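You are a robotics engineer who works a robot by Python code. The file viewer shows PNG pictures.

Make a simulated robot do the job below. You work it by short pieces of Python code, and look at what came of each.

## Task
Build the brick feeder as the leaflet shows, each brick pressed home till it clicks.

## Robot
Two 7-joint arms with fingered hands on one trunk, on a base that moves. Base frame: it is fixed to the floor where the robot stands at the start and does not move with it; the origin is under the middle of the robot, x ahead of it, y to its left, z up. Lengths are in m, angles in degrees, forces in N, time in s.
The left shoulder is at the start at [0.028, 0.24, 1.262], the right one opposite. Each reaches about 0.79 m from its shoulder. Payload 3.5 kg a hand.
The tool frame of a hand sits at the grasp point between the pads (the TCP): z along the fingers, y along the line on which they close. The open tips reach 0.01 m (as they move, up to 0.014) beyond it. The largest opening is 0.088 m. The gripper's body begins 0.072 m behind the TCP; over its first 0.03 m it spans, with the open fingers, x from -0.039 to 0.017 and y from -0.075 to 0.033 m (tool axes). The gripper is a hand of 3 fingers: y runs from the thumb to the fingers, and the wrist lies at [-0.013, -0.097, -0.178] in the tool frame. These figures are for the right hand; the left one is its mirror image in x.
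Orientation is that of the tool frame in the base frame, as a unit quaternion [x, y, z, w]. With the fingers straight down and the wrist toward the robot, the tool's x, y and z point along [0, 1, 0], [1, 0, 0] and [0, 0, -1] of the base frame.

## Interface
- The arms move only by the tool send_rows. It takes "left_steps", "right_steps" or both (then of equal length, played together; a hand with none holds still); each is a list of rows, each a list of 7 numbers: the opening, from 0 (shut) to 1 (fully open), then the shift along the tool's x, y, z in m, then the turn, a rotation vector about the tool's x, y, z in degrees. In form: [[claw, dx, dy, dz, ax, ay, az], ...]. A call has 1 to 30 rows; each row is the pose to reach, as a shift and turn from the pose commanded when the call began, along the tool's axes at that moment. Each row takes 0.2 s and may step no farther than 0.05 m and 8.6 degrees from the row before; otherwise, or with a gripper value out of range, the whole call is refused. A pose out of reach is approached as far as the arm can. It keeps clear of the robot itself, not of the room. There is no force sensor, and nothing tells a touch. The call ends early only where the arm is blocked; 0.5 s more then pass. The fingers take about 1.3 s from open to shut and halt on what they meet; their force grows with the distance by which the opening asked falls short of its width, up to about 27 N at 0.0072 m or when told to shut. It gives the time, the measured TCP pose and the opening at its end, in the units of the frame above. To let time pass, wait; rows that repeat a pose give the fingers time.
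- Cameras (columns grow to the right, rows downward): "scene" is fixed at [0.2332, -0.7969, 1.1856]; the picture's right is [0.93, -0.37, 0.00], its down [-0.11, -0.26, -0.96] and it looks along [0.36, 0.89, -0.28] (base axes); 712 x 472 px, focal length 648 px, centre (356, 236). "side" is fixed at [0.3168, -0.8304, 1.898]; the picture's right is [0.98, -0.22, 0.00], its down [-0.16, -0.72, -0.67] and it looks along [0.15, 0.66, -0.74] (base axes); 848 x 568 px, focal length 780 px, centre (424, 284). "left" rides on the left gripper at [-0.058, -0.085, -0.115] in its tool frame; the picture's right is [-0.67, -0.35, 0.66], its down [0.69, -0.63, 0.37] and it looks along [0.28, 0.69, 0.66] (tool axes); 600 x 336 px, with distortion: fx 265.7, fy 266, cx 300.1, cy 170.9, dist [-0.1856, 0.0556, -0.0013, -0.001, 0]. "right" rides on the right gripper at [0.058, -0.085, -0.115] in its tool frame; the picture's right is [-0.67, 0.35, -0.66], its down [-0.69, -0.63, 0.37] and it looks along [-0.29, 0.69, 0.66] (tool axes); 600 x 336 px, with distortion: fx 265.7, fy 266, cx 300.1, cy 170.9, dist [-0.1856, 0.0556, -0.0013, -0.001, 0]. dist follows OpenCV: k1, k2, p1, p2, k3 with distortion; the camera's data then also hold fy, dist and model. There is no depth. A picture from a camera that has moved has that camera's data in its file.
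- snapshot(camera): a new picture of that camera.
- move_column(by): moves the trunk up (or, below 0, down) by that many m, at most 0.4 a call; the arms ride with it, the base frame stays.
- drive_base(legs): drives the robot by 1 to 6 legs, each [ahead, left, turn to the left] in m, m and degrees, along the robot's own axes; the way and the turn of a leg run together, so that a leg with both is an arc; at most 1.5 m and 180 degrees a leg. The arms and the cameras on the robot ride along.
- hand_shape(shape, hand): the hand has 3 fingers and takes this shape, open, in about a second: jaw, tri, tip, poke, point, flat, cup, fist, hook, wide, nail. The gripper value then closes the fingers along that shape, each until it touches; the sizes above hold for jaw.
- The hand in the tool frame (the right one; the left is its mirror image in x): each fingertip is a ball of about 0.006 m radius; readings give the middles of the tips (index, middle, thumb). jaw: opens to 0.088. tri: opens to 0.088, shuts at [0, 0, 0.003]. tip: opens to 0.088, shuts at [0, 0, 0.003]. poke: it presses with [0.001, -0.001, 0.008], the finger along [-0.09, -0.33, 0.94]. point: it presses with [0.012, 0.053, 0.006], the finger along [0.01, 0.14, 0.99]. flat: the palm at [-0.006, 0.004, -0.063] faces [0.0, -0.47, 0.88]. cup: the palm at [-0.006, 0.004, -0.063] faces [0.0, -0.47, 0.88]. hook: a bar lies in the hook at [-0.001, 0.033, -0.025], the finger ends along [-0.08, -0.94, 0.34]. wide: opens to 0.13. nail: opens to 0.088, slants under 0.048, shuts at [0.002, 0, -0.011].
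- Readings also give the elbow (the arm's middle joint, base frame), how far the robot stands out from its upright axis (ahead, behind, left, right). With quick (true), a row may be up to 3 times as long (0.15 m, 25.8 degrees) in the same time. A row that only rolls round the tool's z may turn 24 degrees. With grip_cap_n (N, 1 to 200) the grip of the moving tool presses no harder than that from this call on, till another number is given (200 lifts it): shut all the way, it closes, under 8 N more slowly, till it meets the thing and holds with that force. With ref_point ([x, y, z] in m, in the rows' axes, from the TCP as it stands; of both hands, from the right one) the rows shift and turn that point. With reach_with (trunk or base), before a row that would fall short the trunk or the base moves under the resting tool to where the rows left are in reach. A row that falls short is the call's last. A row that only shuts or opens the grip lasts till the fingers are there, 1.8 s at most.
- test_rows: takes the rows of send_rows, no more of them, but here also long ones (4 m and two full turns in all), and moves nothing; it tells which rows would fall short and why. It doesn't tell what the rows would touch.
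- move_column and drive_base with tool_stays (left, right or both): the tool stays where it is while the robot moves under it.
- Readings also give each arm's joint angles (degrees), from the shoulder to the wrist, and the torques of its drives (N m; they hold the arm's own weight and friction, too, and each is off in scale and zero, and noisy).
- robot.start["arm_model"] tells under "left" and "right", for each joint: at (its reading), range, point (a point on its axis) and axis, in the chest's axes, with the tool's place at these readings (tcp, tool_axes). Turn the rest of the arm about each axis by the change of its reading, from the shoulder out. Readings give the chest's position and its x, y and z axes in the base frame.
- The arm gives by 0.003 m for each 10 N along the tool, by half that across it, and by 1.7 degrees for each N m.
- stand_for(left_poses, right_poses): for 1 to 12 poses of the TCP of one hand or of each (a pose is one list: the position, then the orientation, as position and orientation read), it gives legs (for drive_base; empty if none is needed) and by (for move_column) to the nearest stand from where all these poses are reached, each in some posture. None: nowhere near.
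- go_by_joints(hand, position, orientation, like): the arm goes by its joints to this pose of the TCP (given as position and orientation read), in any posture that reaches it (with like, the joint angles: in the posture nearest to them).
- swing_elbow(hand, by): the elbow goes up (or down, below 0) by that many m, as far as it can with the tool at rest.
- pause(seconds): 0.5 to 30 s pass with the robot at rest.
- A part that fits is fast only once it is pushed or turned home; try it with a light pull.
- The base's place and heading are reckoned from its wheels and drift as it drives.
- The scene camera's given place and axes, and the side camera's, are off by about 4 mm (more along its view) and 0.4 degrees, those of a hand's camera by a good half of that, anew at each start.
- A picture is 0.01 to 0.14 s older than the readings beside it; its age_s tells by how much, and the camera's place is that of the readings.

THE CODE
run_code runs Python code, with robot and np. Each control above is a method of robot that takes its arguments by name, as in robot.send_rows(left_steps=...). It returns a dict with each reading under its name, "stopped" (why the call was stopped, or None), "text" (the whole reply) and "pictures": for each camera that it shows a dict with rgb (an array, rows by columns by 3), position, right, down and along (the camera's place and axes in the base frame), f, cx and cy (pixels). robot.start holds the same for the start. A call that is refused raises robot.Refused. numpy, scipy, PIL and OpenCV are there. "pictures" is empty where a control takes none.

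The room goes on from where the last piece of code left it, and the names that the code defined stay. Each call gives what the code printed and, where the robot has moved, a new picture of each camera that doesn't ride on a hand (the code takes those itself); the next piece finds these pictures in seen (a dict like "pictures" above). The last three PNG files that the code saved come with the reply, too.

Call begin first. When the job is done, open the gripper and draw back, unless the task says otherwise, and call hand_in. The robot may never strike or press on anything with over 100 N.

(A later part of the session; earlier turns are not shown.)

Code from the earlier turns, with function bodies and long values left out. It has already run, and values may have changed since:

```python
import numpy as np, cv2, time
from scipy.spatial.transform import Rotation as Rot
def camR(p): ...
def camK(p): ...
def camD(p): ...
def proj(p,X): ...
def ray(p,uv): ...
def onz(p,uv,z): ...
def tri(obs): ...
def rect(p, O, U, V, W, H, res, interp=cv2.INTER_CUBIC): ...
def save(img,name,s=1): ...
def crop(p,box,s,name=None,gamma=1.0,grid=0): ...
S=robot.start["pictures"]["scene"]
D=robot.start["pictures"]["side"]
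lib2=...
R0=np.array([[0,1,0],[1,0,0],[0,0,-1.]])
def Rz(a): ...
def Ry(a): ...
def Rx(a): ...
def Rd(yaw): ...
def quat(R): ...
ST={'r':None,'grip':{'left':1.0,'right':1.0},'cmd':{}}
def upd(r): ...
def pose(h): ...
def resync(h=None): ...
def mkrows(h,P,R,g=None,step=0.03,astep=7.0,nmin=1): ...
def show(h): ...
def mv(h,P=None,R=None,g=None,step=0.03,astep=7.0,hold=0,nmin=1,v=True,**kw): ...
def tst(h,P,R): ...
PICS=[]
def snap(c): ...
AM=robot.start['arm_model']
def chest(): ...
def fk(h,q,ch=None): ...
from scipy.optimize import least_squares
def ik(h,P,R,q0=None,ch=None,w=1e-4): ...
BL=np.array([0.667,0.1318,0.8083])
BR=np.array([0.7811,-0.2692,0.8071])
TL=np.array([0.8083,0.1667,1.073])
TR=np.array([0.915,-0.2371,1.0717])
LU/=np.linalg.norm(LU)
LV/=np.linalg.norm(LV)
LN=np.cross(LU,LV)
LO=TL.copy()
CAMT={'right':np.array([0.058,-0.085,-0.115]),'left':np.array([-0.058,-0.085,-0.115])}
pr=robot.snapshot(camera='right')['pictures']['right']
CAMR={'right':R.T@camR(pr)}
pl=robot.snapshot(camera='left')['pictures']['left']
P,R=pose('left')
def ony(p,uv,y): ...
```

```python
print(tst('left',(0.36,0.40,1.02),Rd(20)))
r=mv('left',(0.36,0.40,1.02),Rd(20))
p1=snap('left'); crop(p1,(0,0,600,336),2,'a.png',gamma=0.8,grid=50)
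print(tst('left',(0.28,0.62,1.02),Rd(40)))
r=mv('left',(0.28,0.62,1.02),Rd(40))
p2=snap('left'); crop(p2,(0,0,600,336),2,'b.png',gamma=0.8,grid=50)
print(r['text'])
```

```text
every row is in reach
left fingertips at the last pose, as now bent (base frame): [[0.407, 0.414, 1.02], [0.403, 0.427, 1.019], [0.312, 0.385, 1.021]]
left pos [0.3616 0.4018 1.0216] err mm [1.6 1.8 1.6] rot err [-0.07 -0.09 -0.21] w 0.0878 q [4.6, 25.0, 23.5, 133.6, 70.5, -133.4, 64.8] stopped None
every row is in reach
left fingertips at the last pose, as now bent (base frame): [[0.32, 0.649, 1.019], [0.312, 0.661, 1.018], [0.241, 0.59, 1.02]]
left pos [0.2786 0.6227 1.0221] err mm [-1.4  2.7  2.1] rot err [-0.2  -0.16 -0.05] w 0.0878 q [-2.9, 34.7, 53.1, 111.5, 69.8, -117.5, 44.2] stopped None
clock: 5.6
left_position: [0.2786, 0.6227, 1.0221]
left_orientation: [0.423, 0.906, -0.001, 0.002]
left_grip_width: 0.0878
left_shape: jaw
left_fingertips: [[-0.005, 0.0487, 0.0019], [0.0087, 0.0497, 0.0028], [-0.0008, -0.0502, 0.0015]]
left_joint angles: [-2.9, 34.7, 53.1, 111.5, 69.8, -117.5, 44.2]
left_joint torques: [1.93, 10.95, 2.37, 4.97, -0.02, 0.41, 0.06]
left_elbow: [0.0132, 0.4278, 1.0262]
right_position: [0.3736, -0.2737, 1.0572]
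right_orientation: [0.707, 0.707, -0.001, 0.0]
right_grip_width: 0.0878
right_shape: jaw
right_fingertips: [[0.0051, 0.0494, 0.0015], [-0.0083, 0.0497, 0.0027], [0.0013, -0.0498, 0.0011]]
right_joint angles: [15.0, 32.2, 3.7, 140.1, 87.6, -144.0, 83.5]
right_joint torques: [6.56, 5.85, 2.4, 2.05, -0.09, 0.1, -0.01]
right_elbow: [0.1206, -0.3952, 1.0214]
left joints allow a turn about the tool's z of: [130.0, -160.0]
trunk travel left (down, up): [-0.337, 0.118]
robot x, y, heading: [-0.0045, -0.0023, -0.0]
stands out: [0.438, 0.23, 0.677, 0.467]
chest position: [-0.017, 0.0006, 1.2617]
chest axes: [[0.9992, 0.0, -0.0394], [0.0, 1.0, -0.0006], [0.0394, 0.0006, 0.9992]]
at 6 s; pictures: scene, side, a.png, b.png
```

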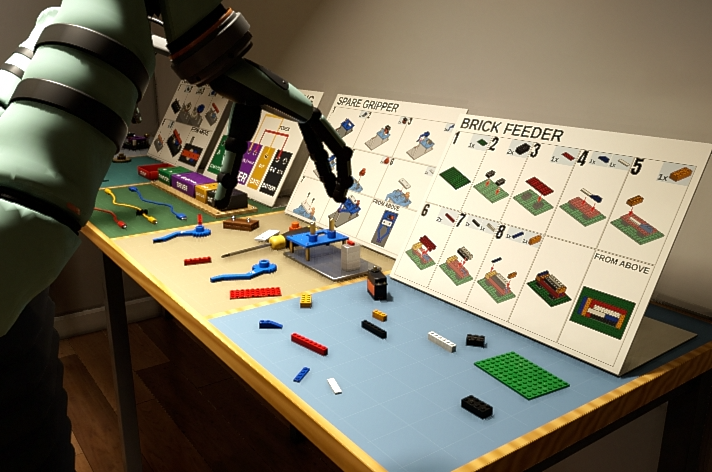

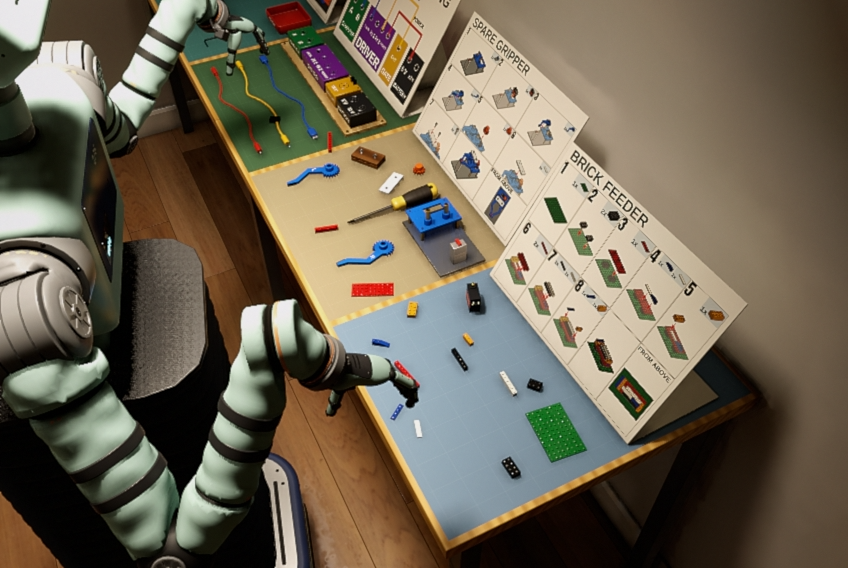

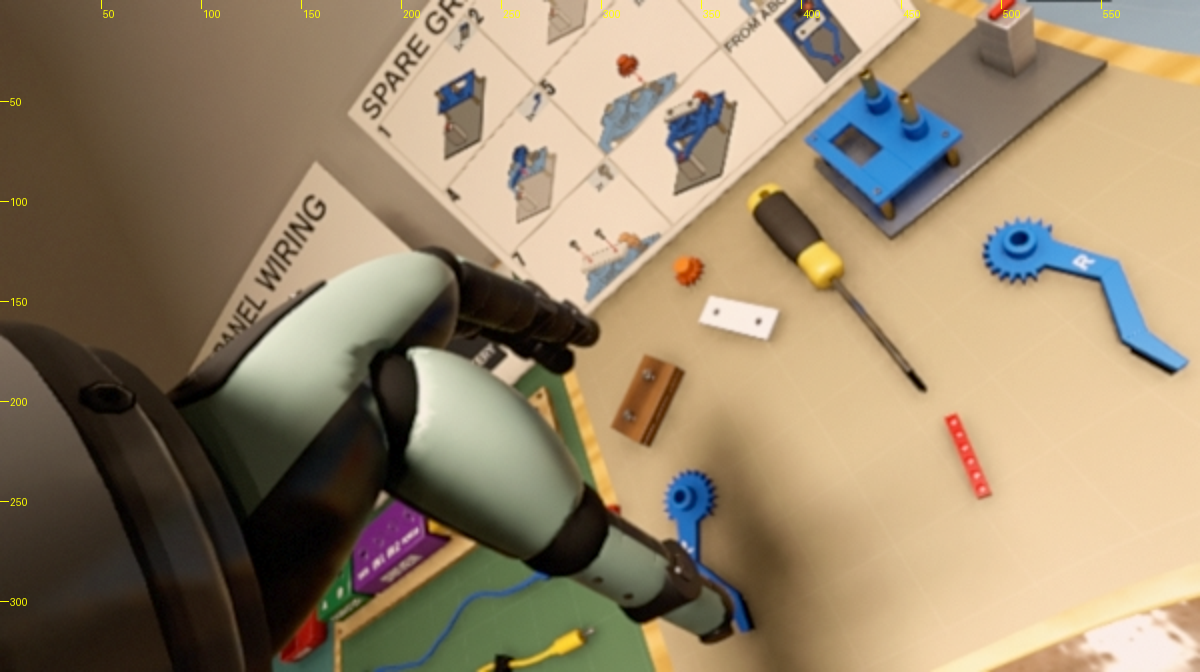

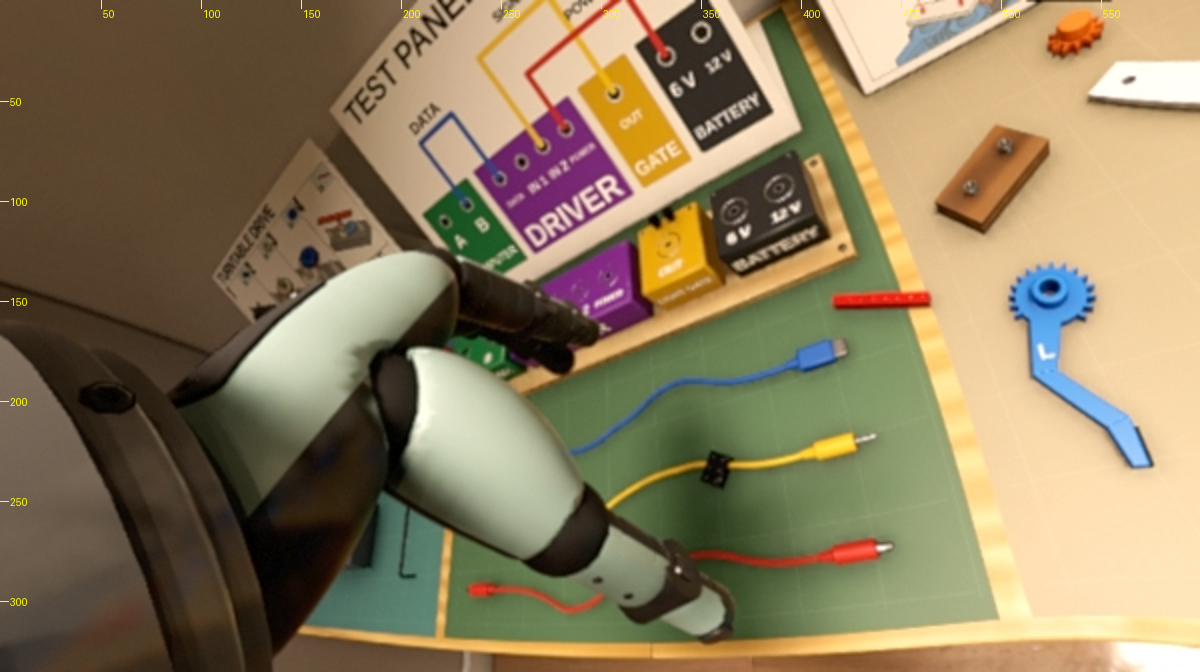

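```python
r=mv('left',(0.33,0.25,1.05),Rd(0))
r=upd(robot.drive_base(legs=[[0.0,-0.16,0],[0.09,0,14]])); resync()
print(r['text'])
```

```text
left pos [0.3214 0.3107 1.045 ] err mm [-8.6 60.7 -5. ] rot err [-0.24  0.24  6.16] w 0.0878 q [-56.8, 116.5, 40.5, 144.5, 58.8, -61.7, 108.6] stopped None
clock: 11.9
left_position: [0.3228, 0.2323, 1.0458]
left_orientation: [0.568, 0.823, -0.003, 0.001]
left_grip_width: 0.0878
left_shape: jaw
left_fingertips: [[-0.005, 0.0487, 0.0019], [0.0087, 0.0497, 0.0028], [-0.0008, -0.0502, 0.0015]]
left_joint angles: [-56.7, 116.3, 40.5, 144.6, 58.8, -61.8, 108.5]
left_joint torques: [3.64, 2.63, 4.73, 0.16, -0.25, -0.15, 0.08]
left_elbow: [0.0367, 0.366, 1.3683]
right_position: [0.5198, -0.3206, 1.0568]
right_orientation: [0.612, 0.791, -0.002, -0.001]
right_grip_width: 0.0878
right_shape: jaw
right_fingertips: [[0.0051, 0.0494, 0.0015], [-0.0083, 0.0497, 0.0027], [0.0013, -0.0498, 0.0011]]
right_joint angles: [15.4, 32.8, 3.7, 140.4, 88.9, -144.7, 84.7]
right_joint torques: [5.91, 5.94, 2.66, 2.19, -0.02, 0.05, 0.02]
right_elbow: [0.3052, -0.5078, 1.0206]
trunk travel left (down, up): [-0.334, 0.12]
robot x, y, heading: [0.0905, -0.1487, 14.4]
stands out: [0.438, 0.252, 0.591, 0.47]
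chest position: [0.0738, -0.1526, 1.2597]
chest axes: [[0.9671, 0.251, -0.042], [-0.2513, 0.9679, -0.0008], [0.0404, 0.0113, 0.9991]]
at 12 s; pictures: scene, side
```

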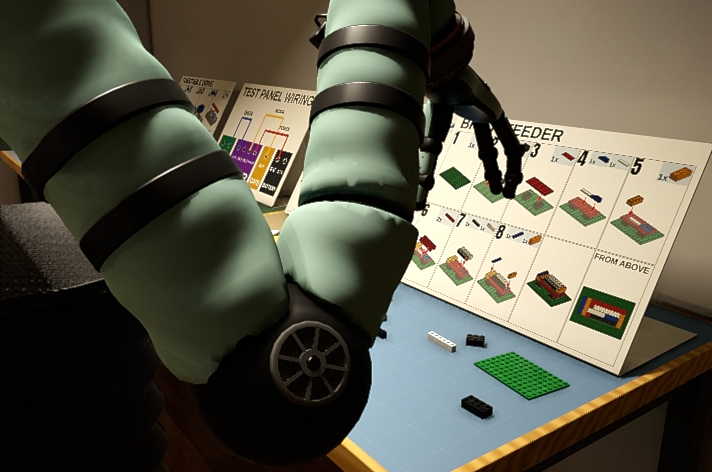

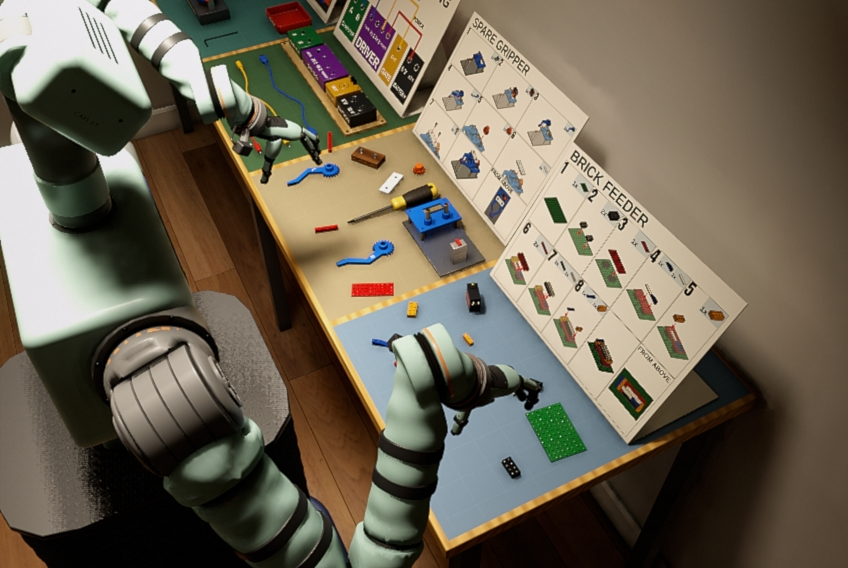

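```python
_mv=mv
def go(h,P=None,R=None,check=True,**kw):
    p0,Ra=ST['cmd'][h]
    P=p0.copy() if P is None else np.array(P,float); R=Ra if R is None else R
    if check:
        rows=mkrows(h,P,R,step=0.04,astep=8)
        if len(rows)>30: rows=[rows[-1]]
        t=robot.test_rows(**{h+'_steps':rows})['text']
        if not t.startswith('every row is in reach'):
            raise RuntimeError('unreachable: '+t)
    r=mv(h,P,R,**kw)
    p,Rm=pose(h)
    if np.linalg.norm(p-P)>0.008:
        print(r['text']); resync(h); raise RuntimeError('fell short')
    return r
def gj(h,P,R,like=None):
    kw={} if like is None else {'like':[float(x) for x in like]}
    r=upd(robot.go_by_joints(hand=h,position=[float(x) for x in P],orientation=quat(R),**kw))
    ST['cmd'][h]=(np.array(P,float),R); show(h)
    if np.linalg.norm(pose(h)[0]-P)>0.008: resync(h); print(r['text'])
    return r
r=gj('left',(0.46,0.16,1.06),Rd(14),like=[19.9,-7.7,-21.1,127.5,39.3,-144.3,73.7])
def viewpose(h,target,Rv,uv,dist):
    fake={'f':265.7,'fy':266,'cx':300.1,'cy':170.9,'dist':np.array([-0.1856,0.0556,-0.0013,-0.001,0]),'right':(Rv@CAMR[h])[:,0],'down':(Rv@CAMR[h])[:,1],'along':(Rv@CAMR[h])[:,2]}
    d=ray(fake,uv)[0]; c=np.array(target)-d*dist
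    return c-Rv@CAMT[h],d
def lpt(px,py): return LO+LU*(px*0.0004-0.01)+LV*(py*0.0004-0.01)
Rv=Rz(0)@Ry(-25)@R0
for px,py in [(340,300),(750,300),(940,300),(940,600),(640,600),(240,600)]:
    P,d=viewpose('right',lpt(px,py),Rv,(170,100),0.2)
    tips=P+np.array(ST['r']['right_fingertips'])@Rv.T
    print(P,d@LN,(LO-tips)@LN,tst('right',P,Rv)[:80])
```

```text
left pos [0.4597 0.1598 1.0594] err mm [-0.3 -0.2 -0.6] rot err [-0.02  0.16  0.22] w 0.0878 q [34.9, 46.3, -23.1, 128.8, 80.3, -125.4, 94.8] stopped None
[ 0.7439 -0.0701  0.9971] 0.9994945513232002 [0.0439 0.0459 0.1018] every row is in reach
right fingertips at the last pose, as now bent (base frame
[ 0.7873 -0.2283  0.9966] 0.9994945513232002 [0.0439 0.0459 0.1018] every row is in reach
right fingertips at the last pose, as now bent (base frame
[ 0.8074 -0.3016  0.9964] 0.9994945513232002 [0.0439 0.0459 0.1018] every row is in reach
right fingertips at the last pose, as now bent (base frame
[ 0.7528 -0.3162  0.8906] 0.9994945513232002 [0.0439 0.0459 0.1018] every row is in reach
right fingertips at the last pose, as now bent (base frame
[ 0.721  -0.2005  0.891 ] 0.9994945513232002 [0.0439 0.0459 0.1018] every row is in reach
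right fingertips at the last pose, as now bent (base frame
[ 0.6787 -0.0462  0.8914] 0.9994945513232002 [0.0439 0.0459 0.1018] every row is in reach
right fingertips at the last pose, as now bent (base frame
at 15 s; pictures: scene, side
```

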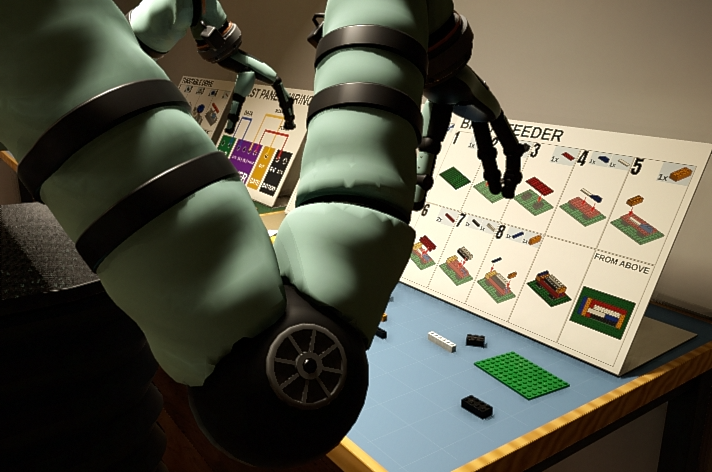

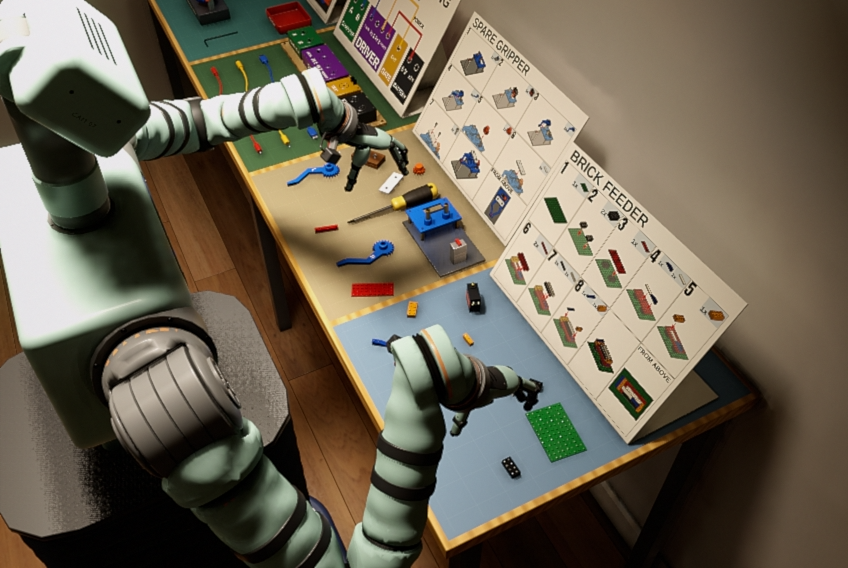

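```python
r=go('right',(0.62,-0.25,1.02),Rv,g=0.0)
LP=[]
for px,py in [(340,270),(650,270),(900,270),(900,600),(600,600),(240,600)]:
    P,d=viewpose('right',lpt(px,py),Rv,(170,110),0.18)
    go('right',P,Rv); LP.append(snap('right'))
r=go('right',(0.62,-0.2,0.98),Rv)
crop(LP[0],(0,0,600,336),2,'a.png')
ims=[]
for p,(px,py) in zip(LP,[(340,270),(650,270),(900,270),(900,600),(600,600),(240,600)]):
    ims.append(rect(p,lpt(px-220,py-190),LU,LV,880,680,0.0002))
save(np.vstack([np.hstack(ims[0:2]),np.hstack([ims[2],ims[3]])]),'b.png')
save(np.hstack([ims[5],ims[4]]),'c.png')
```

```text
right pos [ 0.6188 -0.2509  1.0211] err mm [-1.2 -0.9  1.1] rot err [ 0.06 -0.07  0.1 ] w 0.0274 q [16.5, 25.9, -19.2, 125.6, 18.3, -98.8, 74.3] stopped None
right pos [ 0.7683 -0.0598  1.0038] err mm [0.3 0.3 0.8] rot err [ 0.06 -0.07  0.1 ] w 0.0001 q [54.1, 8.3, -31.0, 63.6, 4.7, -76.9, 82.2] stopped None
right pos [ 0.7995 -0.1807  1.0034] err mm [-1.3 -1.1  0.7] rot err [ 0.06 -0.07  0.1 ] w 0.0001 q [46.1, 23.2, -26.6, 74.8, 13.1, -71.4, 72.7] stopped None
right pos [ 0.8258 -0.2772  1.0036] err mm [-1.5 -1.1  1.2] rot err [ 0.22 -0.07  0.13] w 0.0001 q [43.0, 34.4, -24.1, 74.3, 20.6, -61.5, 64.9] stopped None
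right pos [ 0.7659 -0.2911  0.8886] err mm [-1.2  1.1  2.6] rot err [ 0.14 -0.15  0.11] w 0.0001 q [28.6, 32.2, -27.1, 77.2, 3.4, -51.7, 74.2] stopped None
right pos [ 0.735  -0.1767  0.8857] err mm [-0.4 -0.2 -0.6] rot err [ 0.06 -0.07  0.1 ] w 0.0001 q [31.6, 17.3, -29.2, 75.8, -5.8, -62.7, 79.8] stopped None
right pos [ 0.697  -0.0384  0.888 ] err mm [-0.3 -0.8  1.3] rot err [ 0.06 -0.07  0.1 ] w 0.0001 q [40.4, -0.5, -33.5, 61.2, -15.7, -70.3, 90.6] stopped None
right pos [ 0.6208 -0.2005  0.9828] err mm [ 0.8 -0.5  2.8] rot err [ 0.14 -0.15  0.11] w 0.0001 q [18.0, 19.4, -26.1, 116.7, 7.2, -93.5, 76.3] stopped None
at 30 s; pictures: scene, side, a.png, b.png, c.png
```

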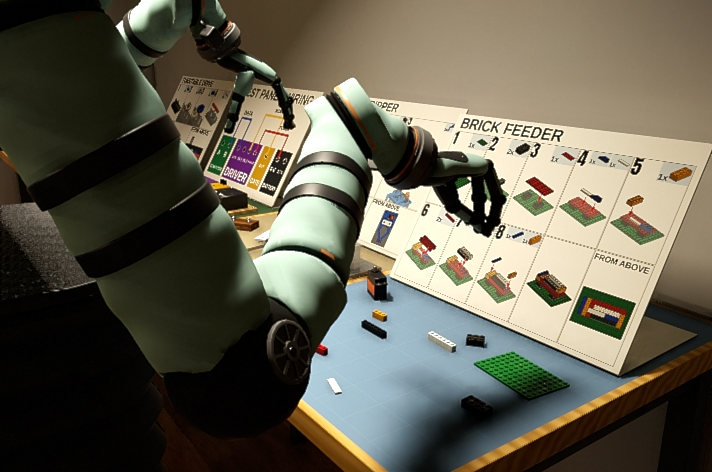

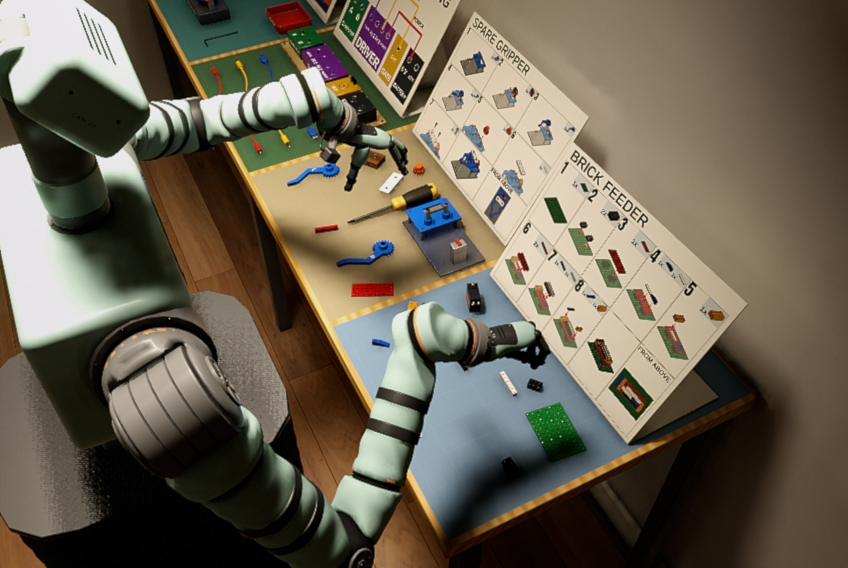

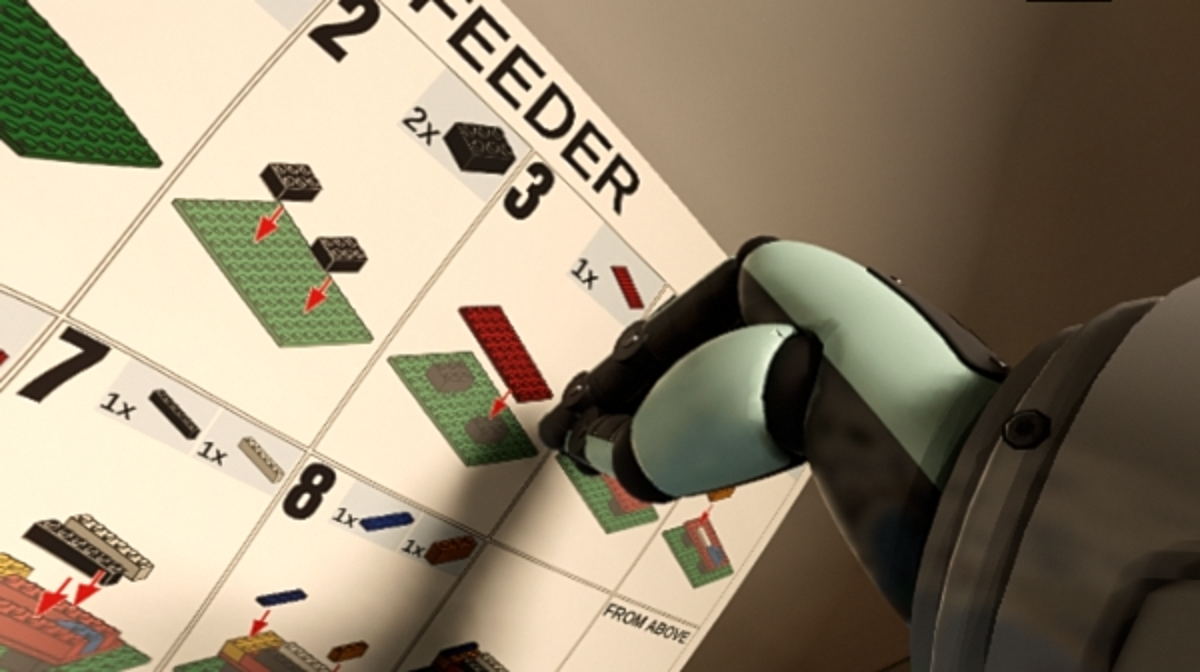

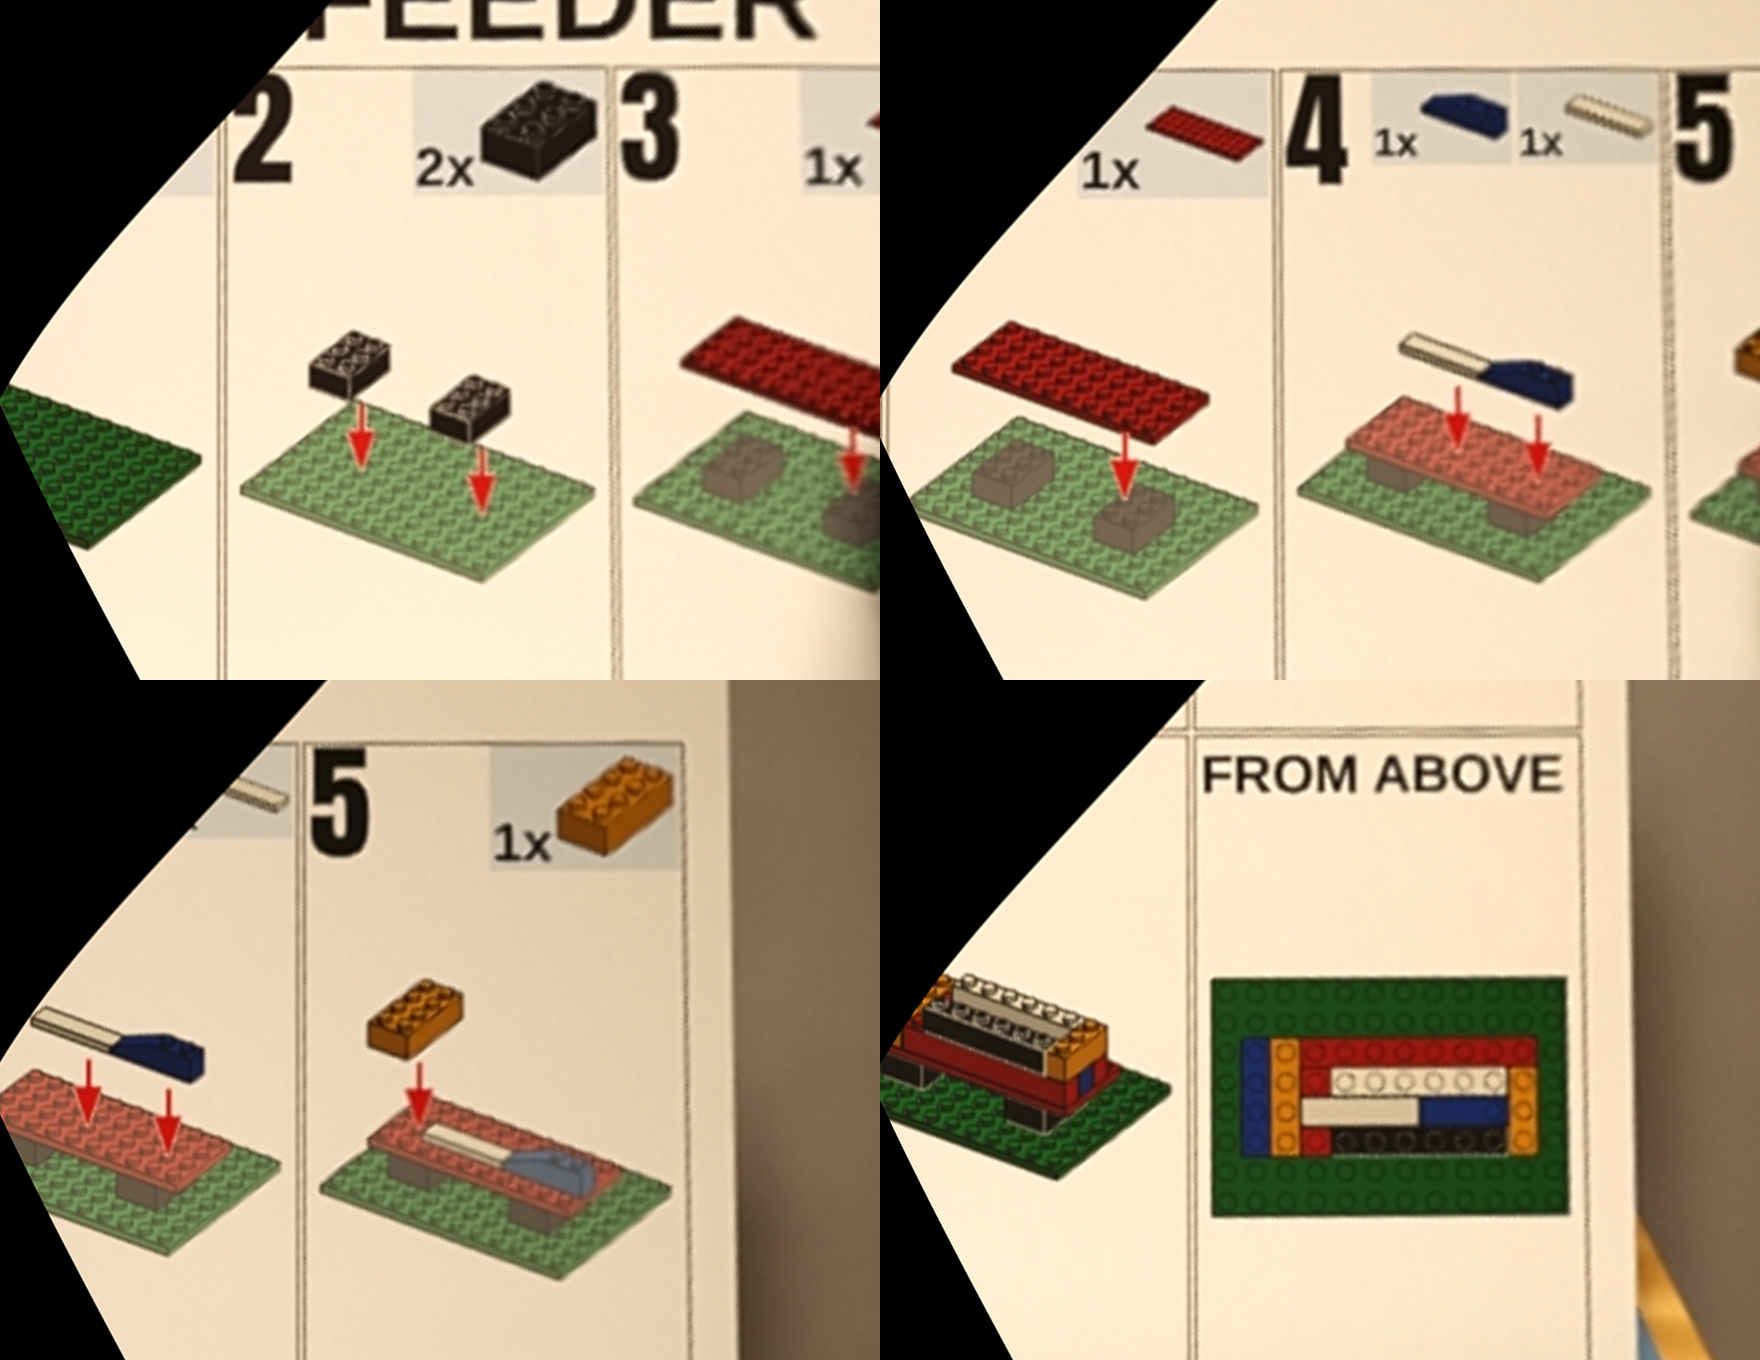

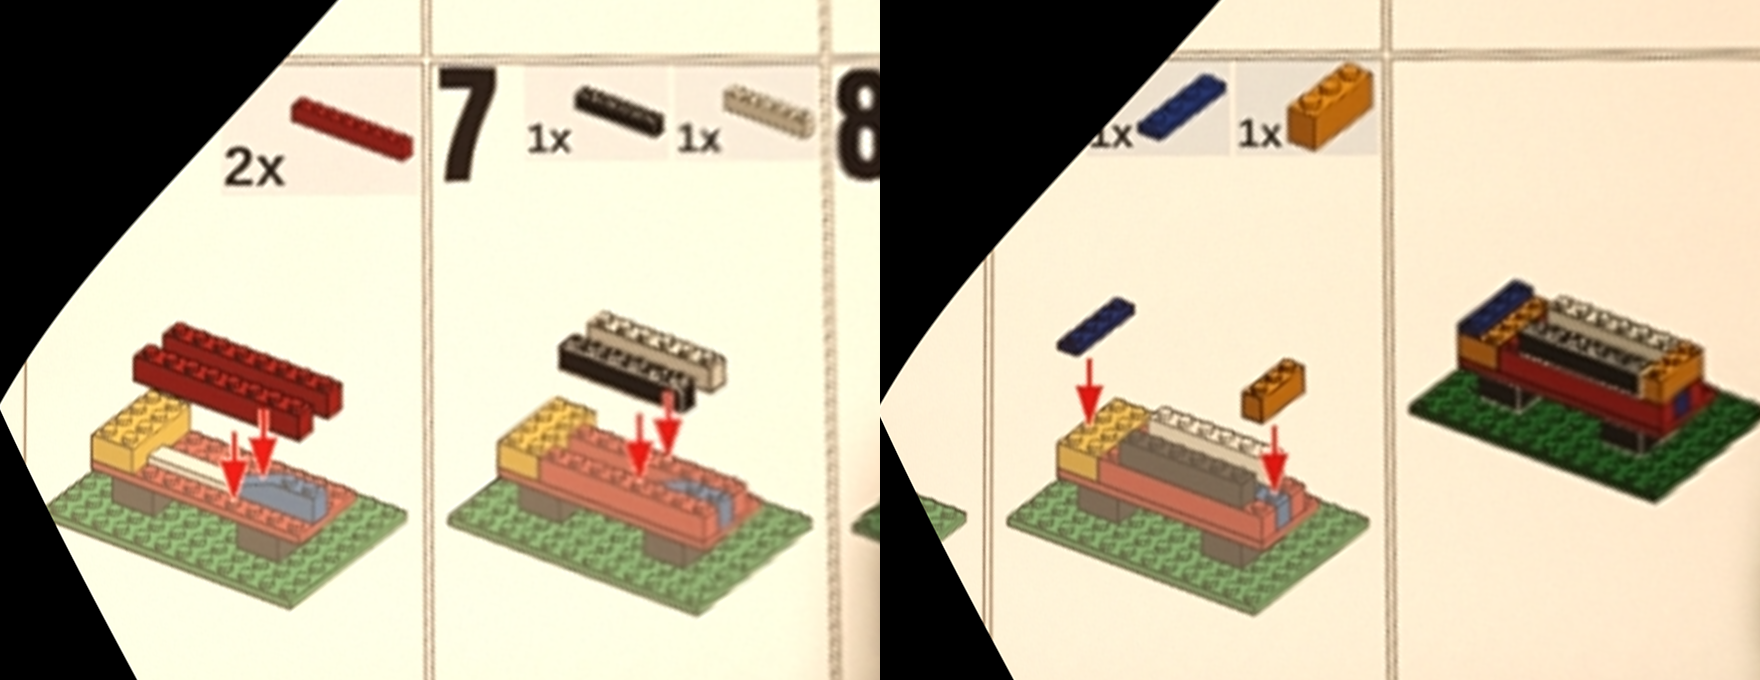

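```python
im3=rect(LP[1],lpt(650-220,270-190)+LU*0.002+LV*0.055,LU,LV,1500,1300,0.00005+0.000005)
crop(im3,(0,0,1500,1300),1,'a.png',grid=100)
im2=rect(LP[0],lpt(340-220,270-190)+LU*0.044+LV*0.055,LU,LV,1500,1300,0.000055)
crop(im2,(0,0,1500,1300),1,'b.png',grid=100)
```

```text
at 30 s; pictures: a.png, b.png
```

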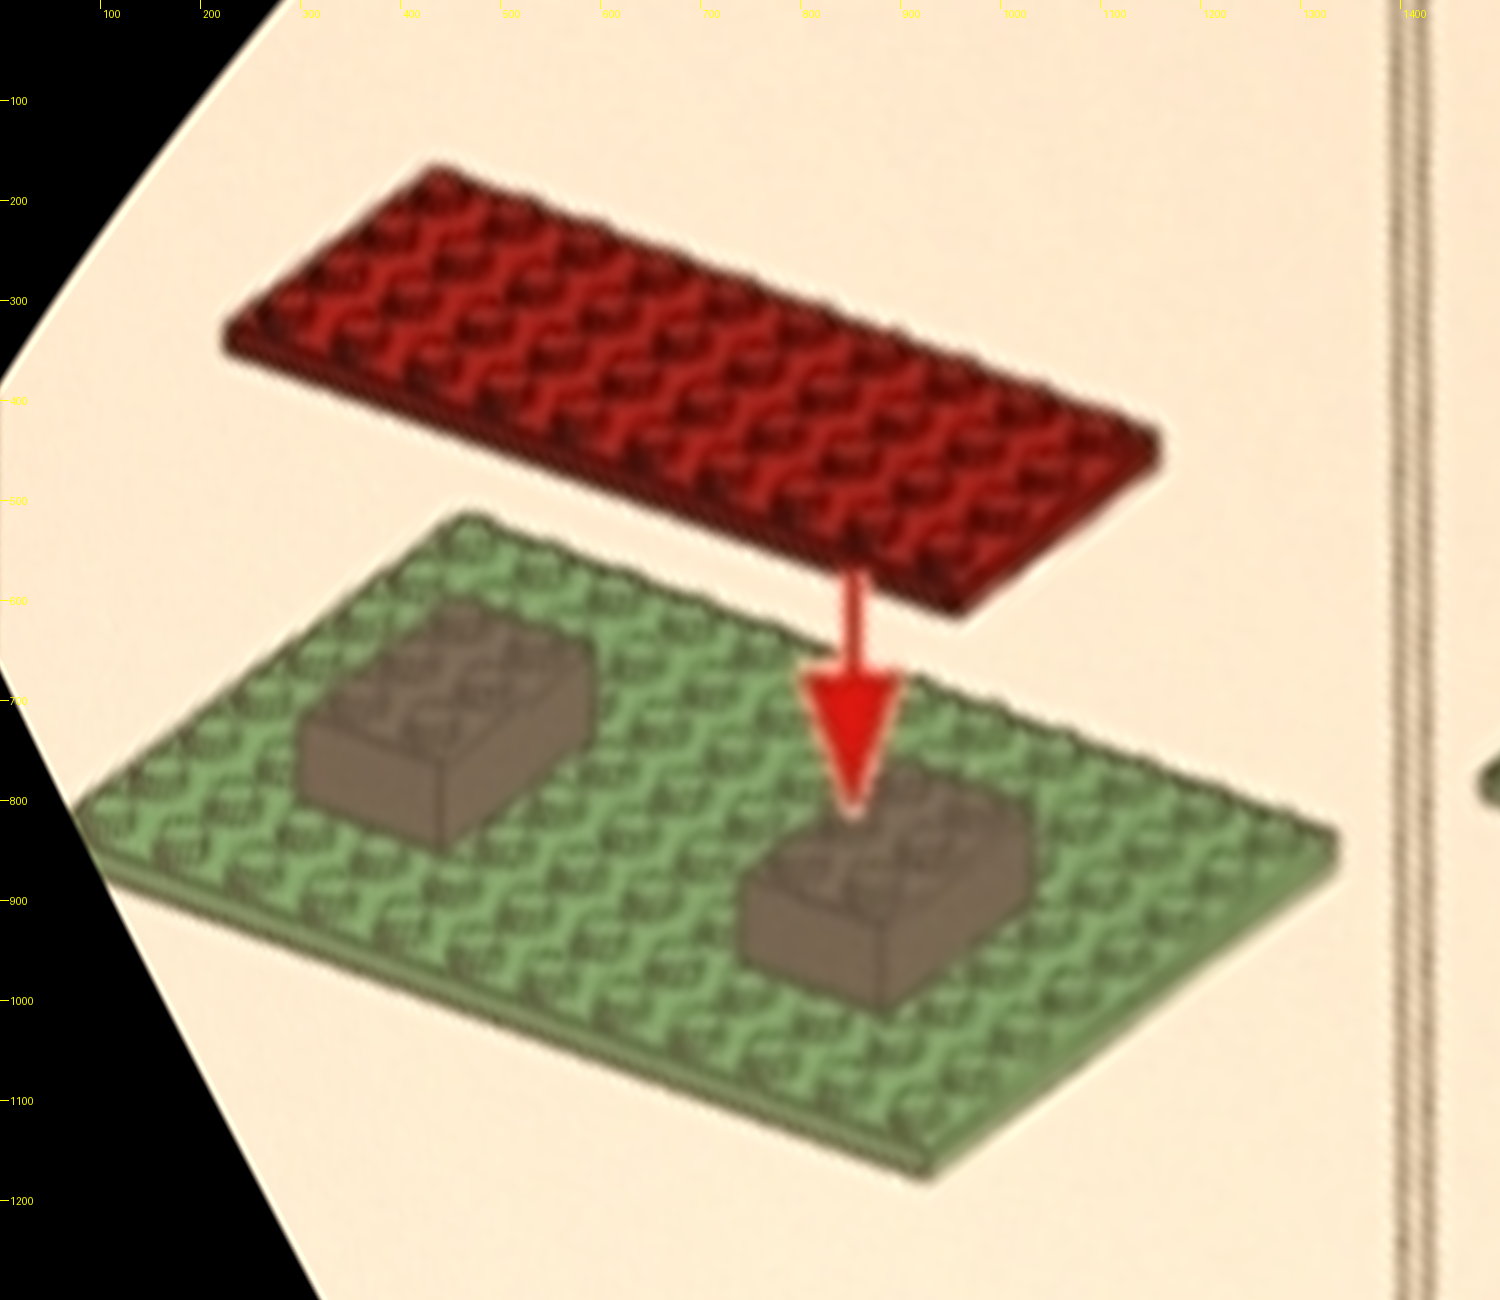

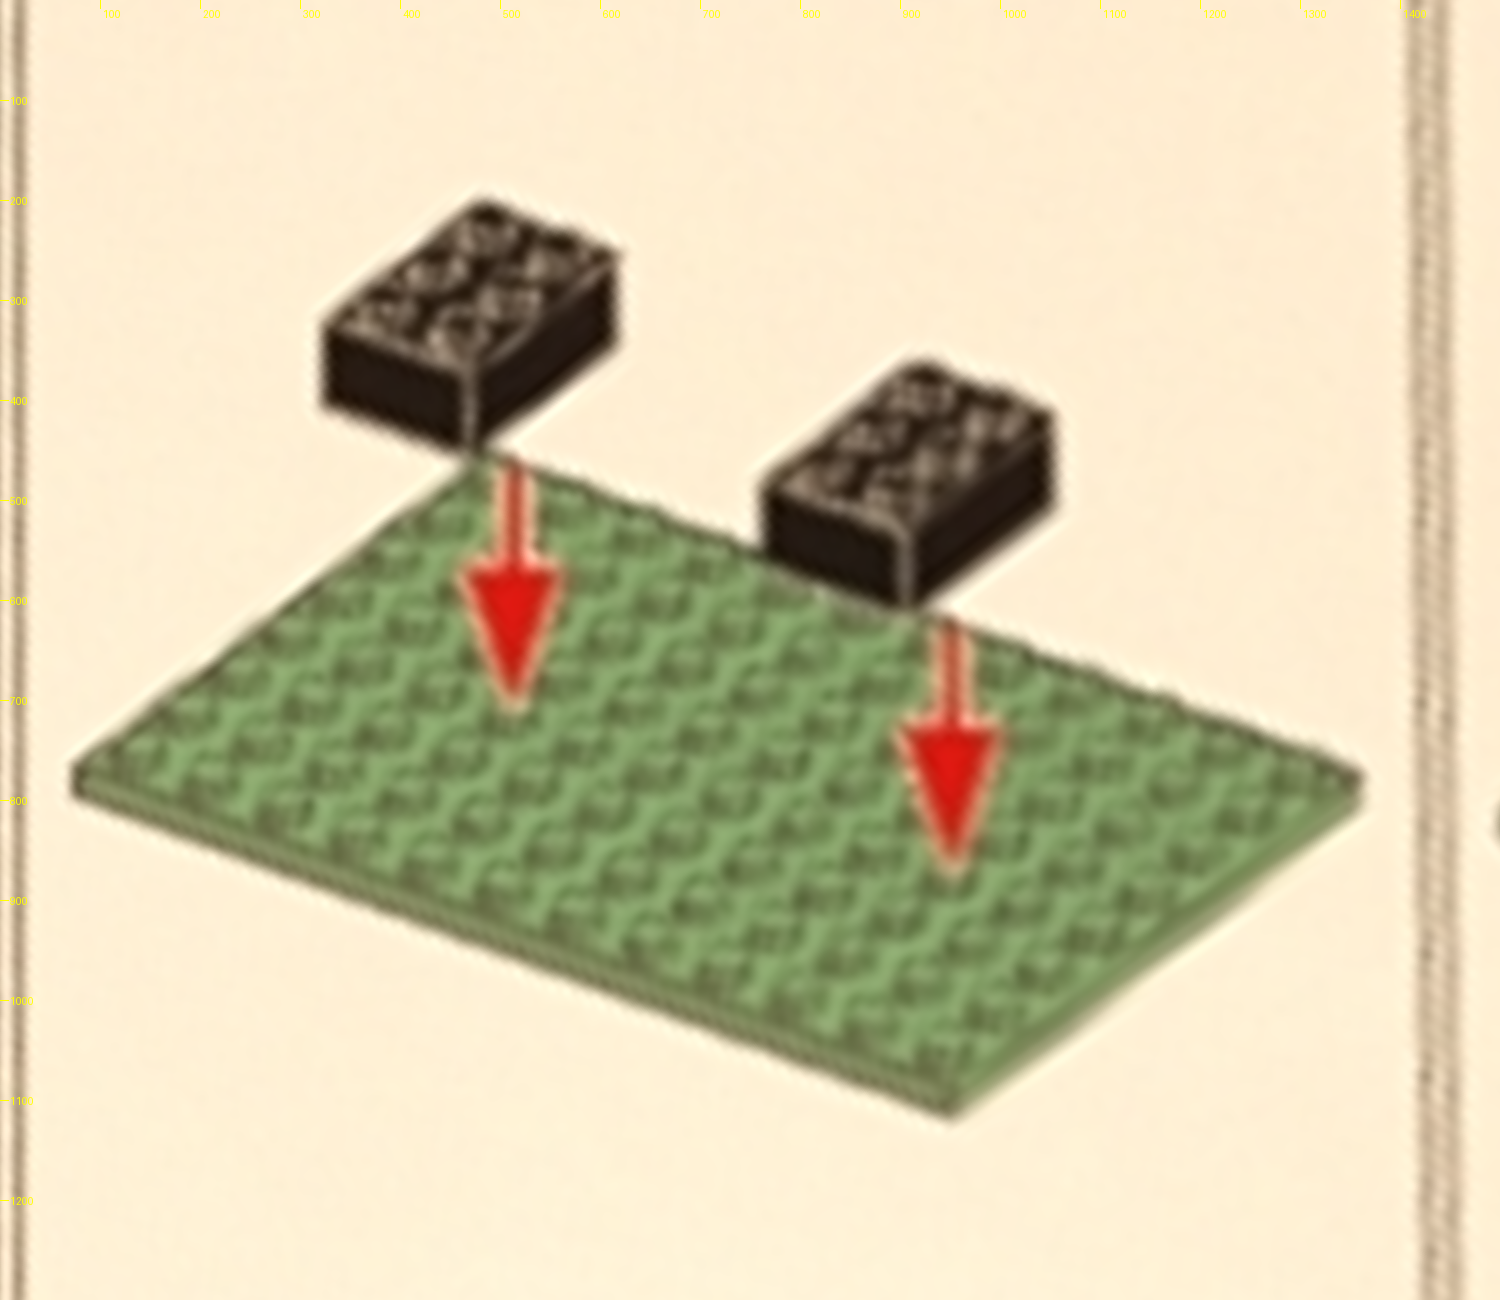

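```python
go('right',(0.56,-0.18,0.98),Rd(14),g=0.3)
for yaw,pitch in [(-40,40),(-50,45),(-60,45)]:
    Rl=Rz(yaw)@Ry(-pitch)@R0
    P,d=viewpose('left',(0.56,-0.18,0.995),Rl,(440,120),0.13)
    q,e=ik('left',P,Rl)
    print(yaw,pitch,P,d,np.round(q),round(e,4),tst('left',P,Rl)[:200])
```

```text
right pos [ 0.5587 -0.1825  0.9805] err mm [-1.3 -2.5  0.5] rot err [0.16 0.02 0.13] w 0.0255 q [21.5, 11.7, -16.6, 120.4, 45.9, -124.6, 69.5] stopped None
-40 40 [ 0.6268 -0.1268  0.9981] [ 0.5922 -0.7551 -0.2813] [ 50.  21. -57.  85.  31. -20.  31.] 0.0 every row is in reach
left fingertips at the last pose, as now bent (base frame): [[0.653, -0.156, 1.028], [0.663, -0.146, 1.028], [0.598, -0.103, 0.965]]
-50 45 [ 0.6348 -0.1389  0.9996] [ 0.4655 -0.8625 -0.1984] [ 35.  -4. -18.  73.  81. -48. -46.] 0.0 every row is in reach
left fingertips at the last pose, as now bent (base frame): [[0.654, -0.17, 1.033], [0.666, -0.162, 1.033], [0.613, -0.112, 0.964]]
-60 45 [ 0.6408 -0.1525  0.9996] [ 0.3087 -0.9302 -0.1984] [ 42. -10.  -6.  61.  90. -64. -56.] 0.0 every row is in reach
left fingertips at the last pose, as now bent (base frame): [[0.654, -0.186, 1.033], [0.667, -0.181, 1.033], [0.623, -0.123, 0.964]]
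at 32 s; pictures: scene, side
```

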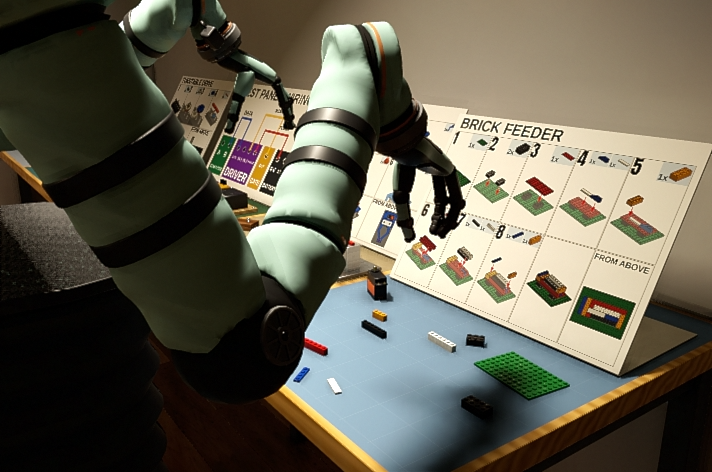

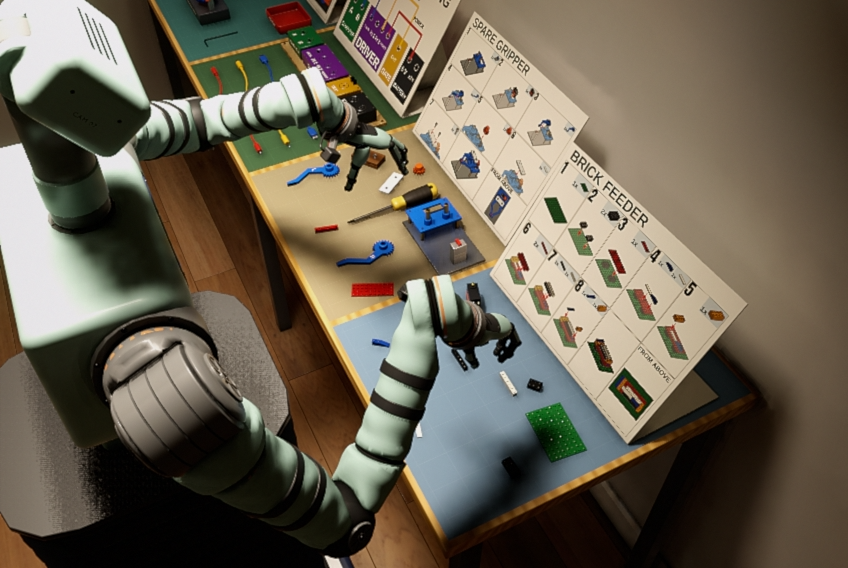

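```python
Rl=Rz(-60)@Ry(-45)@R0
P,d=viewpose('left',(0.56,-0.18,0.995),Rl,(440,120),0.13)
go('left',P-d*0.12,Rl,g=0.0)
go('left',P,Rl)
def shape(h,s):
    r=upd(robot.hand_shape(shape=s,hand=h)); ST['grip'][h]=1.0; return r
def grip(h,g,**kw):
    ST['grip'][h]=g
    r=upd(robot.send_rows(**{h+'_steps':[[float(g),0,0,0,0,0,0]]},**kw))
    print('grip',h,r[h+'_grip_width'],r[h+'_fingertips'],r['stopped']); return r
def toolview(p,h,W=500,H=500,res=0.00015,z0=-0.055):
    P,R=pose(h)
    return rect(p,P+R@np.array([0,-W*res/2,z0]),R[:,1],R[:,2],W,H,res)
SH={}
ims=[]
for s in ['jaw','tri','tip','nail']:
    shape('right',s); row=[]
    for g in (0.36,0.18,0.09):
        grip('right',g); a=snap('left'); b=snap('right'); SH[s,g]=(a,b)
        row.append(toolview(a,'right'))
    ims.append(np.hstack(row))
save((255*(np.vstack(ims[:2])/255.)**0.6).astype(np.uint8),'a.png')
save((255*(np.vstack(ims[2:])/255.)**0.6).astype(np.uint8),'b.png')
crop(a,(0,0,600,336),2,'c.png',gamma=0.7)
```

```text
left pos [ 0.6038 -0.0409  1.0229] err mm [ 0.   0.  -0.5] rot err [-0.17  0.02 -0.16] w 0.0007 q [38.0, 18.5, -24.3, 79.3, 113.4, -56.2, -49.4] stopped None
left pos [ 0.6424 -0.1515  0.9988] err mm [ 1.6  1.  -0.8] rot err [-0.2   0.12 -0.21] w 0.0 q [45.7, 2.4, -27.0, 61.3, 106.5, -48.4, -58.4] stopped None
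grip right 0.0334 [[0.0051, 0.0215, 0.0025], [-0.0085, 0.0218, 0.0034], [-0.0005, -0.0227, 0.0022]] None
grip right 0.0158 [[0.0052, 0.0114, 0.0014], [-0.0088, 0.0124, 0.002], [-0.0005, -0.0082, 0.0013]] None
grip right 0.0065 [[0.0048, 0.0098, 0.0044], [-0.0089, 0.0106, 0.0043], [-0.0002, -0.0106, 0.0018]] None
grip right 0.0313 [[0.0079, 0.0222, 0.0033], [-0.0064, 0.0223, 0.0032], [0.0005, -0.0226, 0.0024]] None
grip right 0.0145 [[0.0076, 0.0138, 0.0032], [-0.0066, 0.0135, 0.003], [-0.0004, -0.013, 0.0033]] None
grip right 0.009 [[0.0076, 0.0099, 0.003], [-0.0076, 0.0093, 0.004], [0.0003, -0.0102, 0.0023]] None
grip right 0.0293 [[-0.0003, 0.0212, 0.0043], [-0.0081, -0.0028, -0.039], [-0.0003, -0.0222, 0.0021]] None
grip right 0.0156 [[0.0003, 0.0108, 0.0029], [-0.0085, -0.002, -0.0398], [0.0002, -0.0129, 0.0024]] None
grip right 0.0086 [[0.0022, 0.0056, 0.0019], [-0.007, -0.0035, -0.0415], [0.0011, -0.0029, -0.0002]] None
grip right 0.0317 [[0.0006, 0.0228, -0.0094], [-0.0071, -0.0024, -0.0399], [0.0008, -0.0221, -0.0123]] None
grip right 0.0169 [[0.0026, 0.014, -0.0116], [-0.0065, -0.0028, -0.0386], [0.0024, -0.0151, -0.0111]] None
grip right 0.0077 [[0.0025, 0.0101, -0.0116], [-0.0065, -0.0028, -0.0386], [0.002, -0.0107, -0.0129]] None
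at 58 s; pictures: scene, side, a.png, b.png, c.png
```

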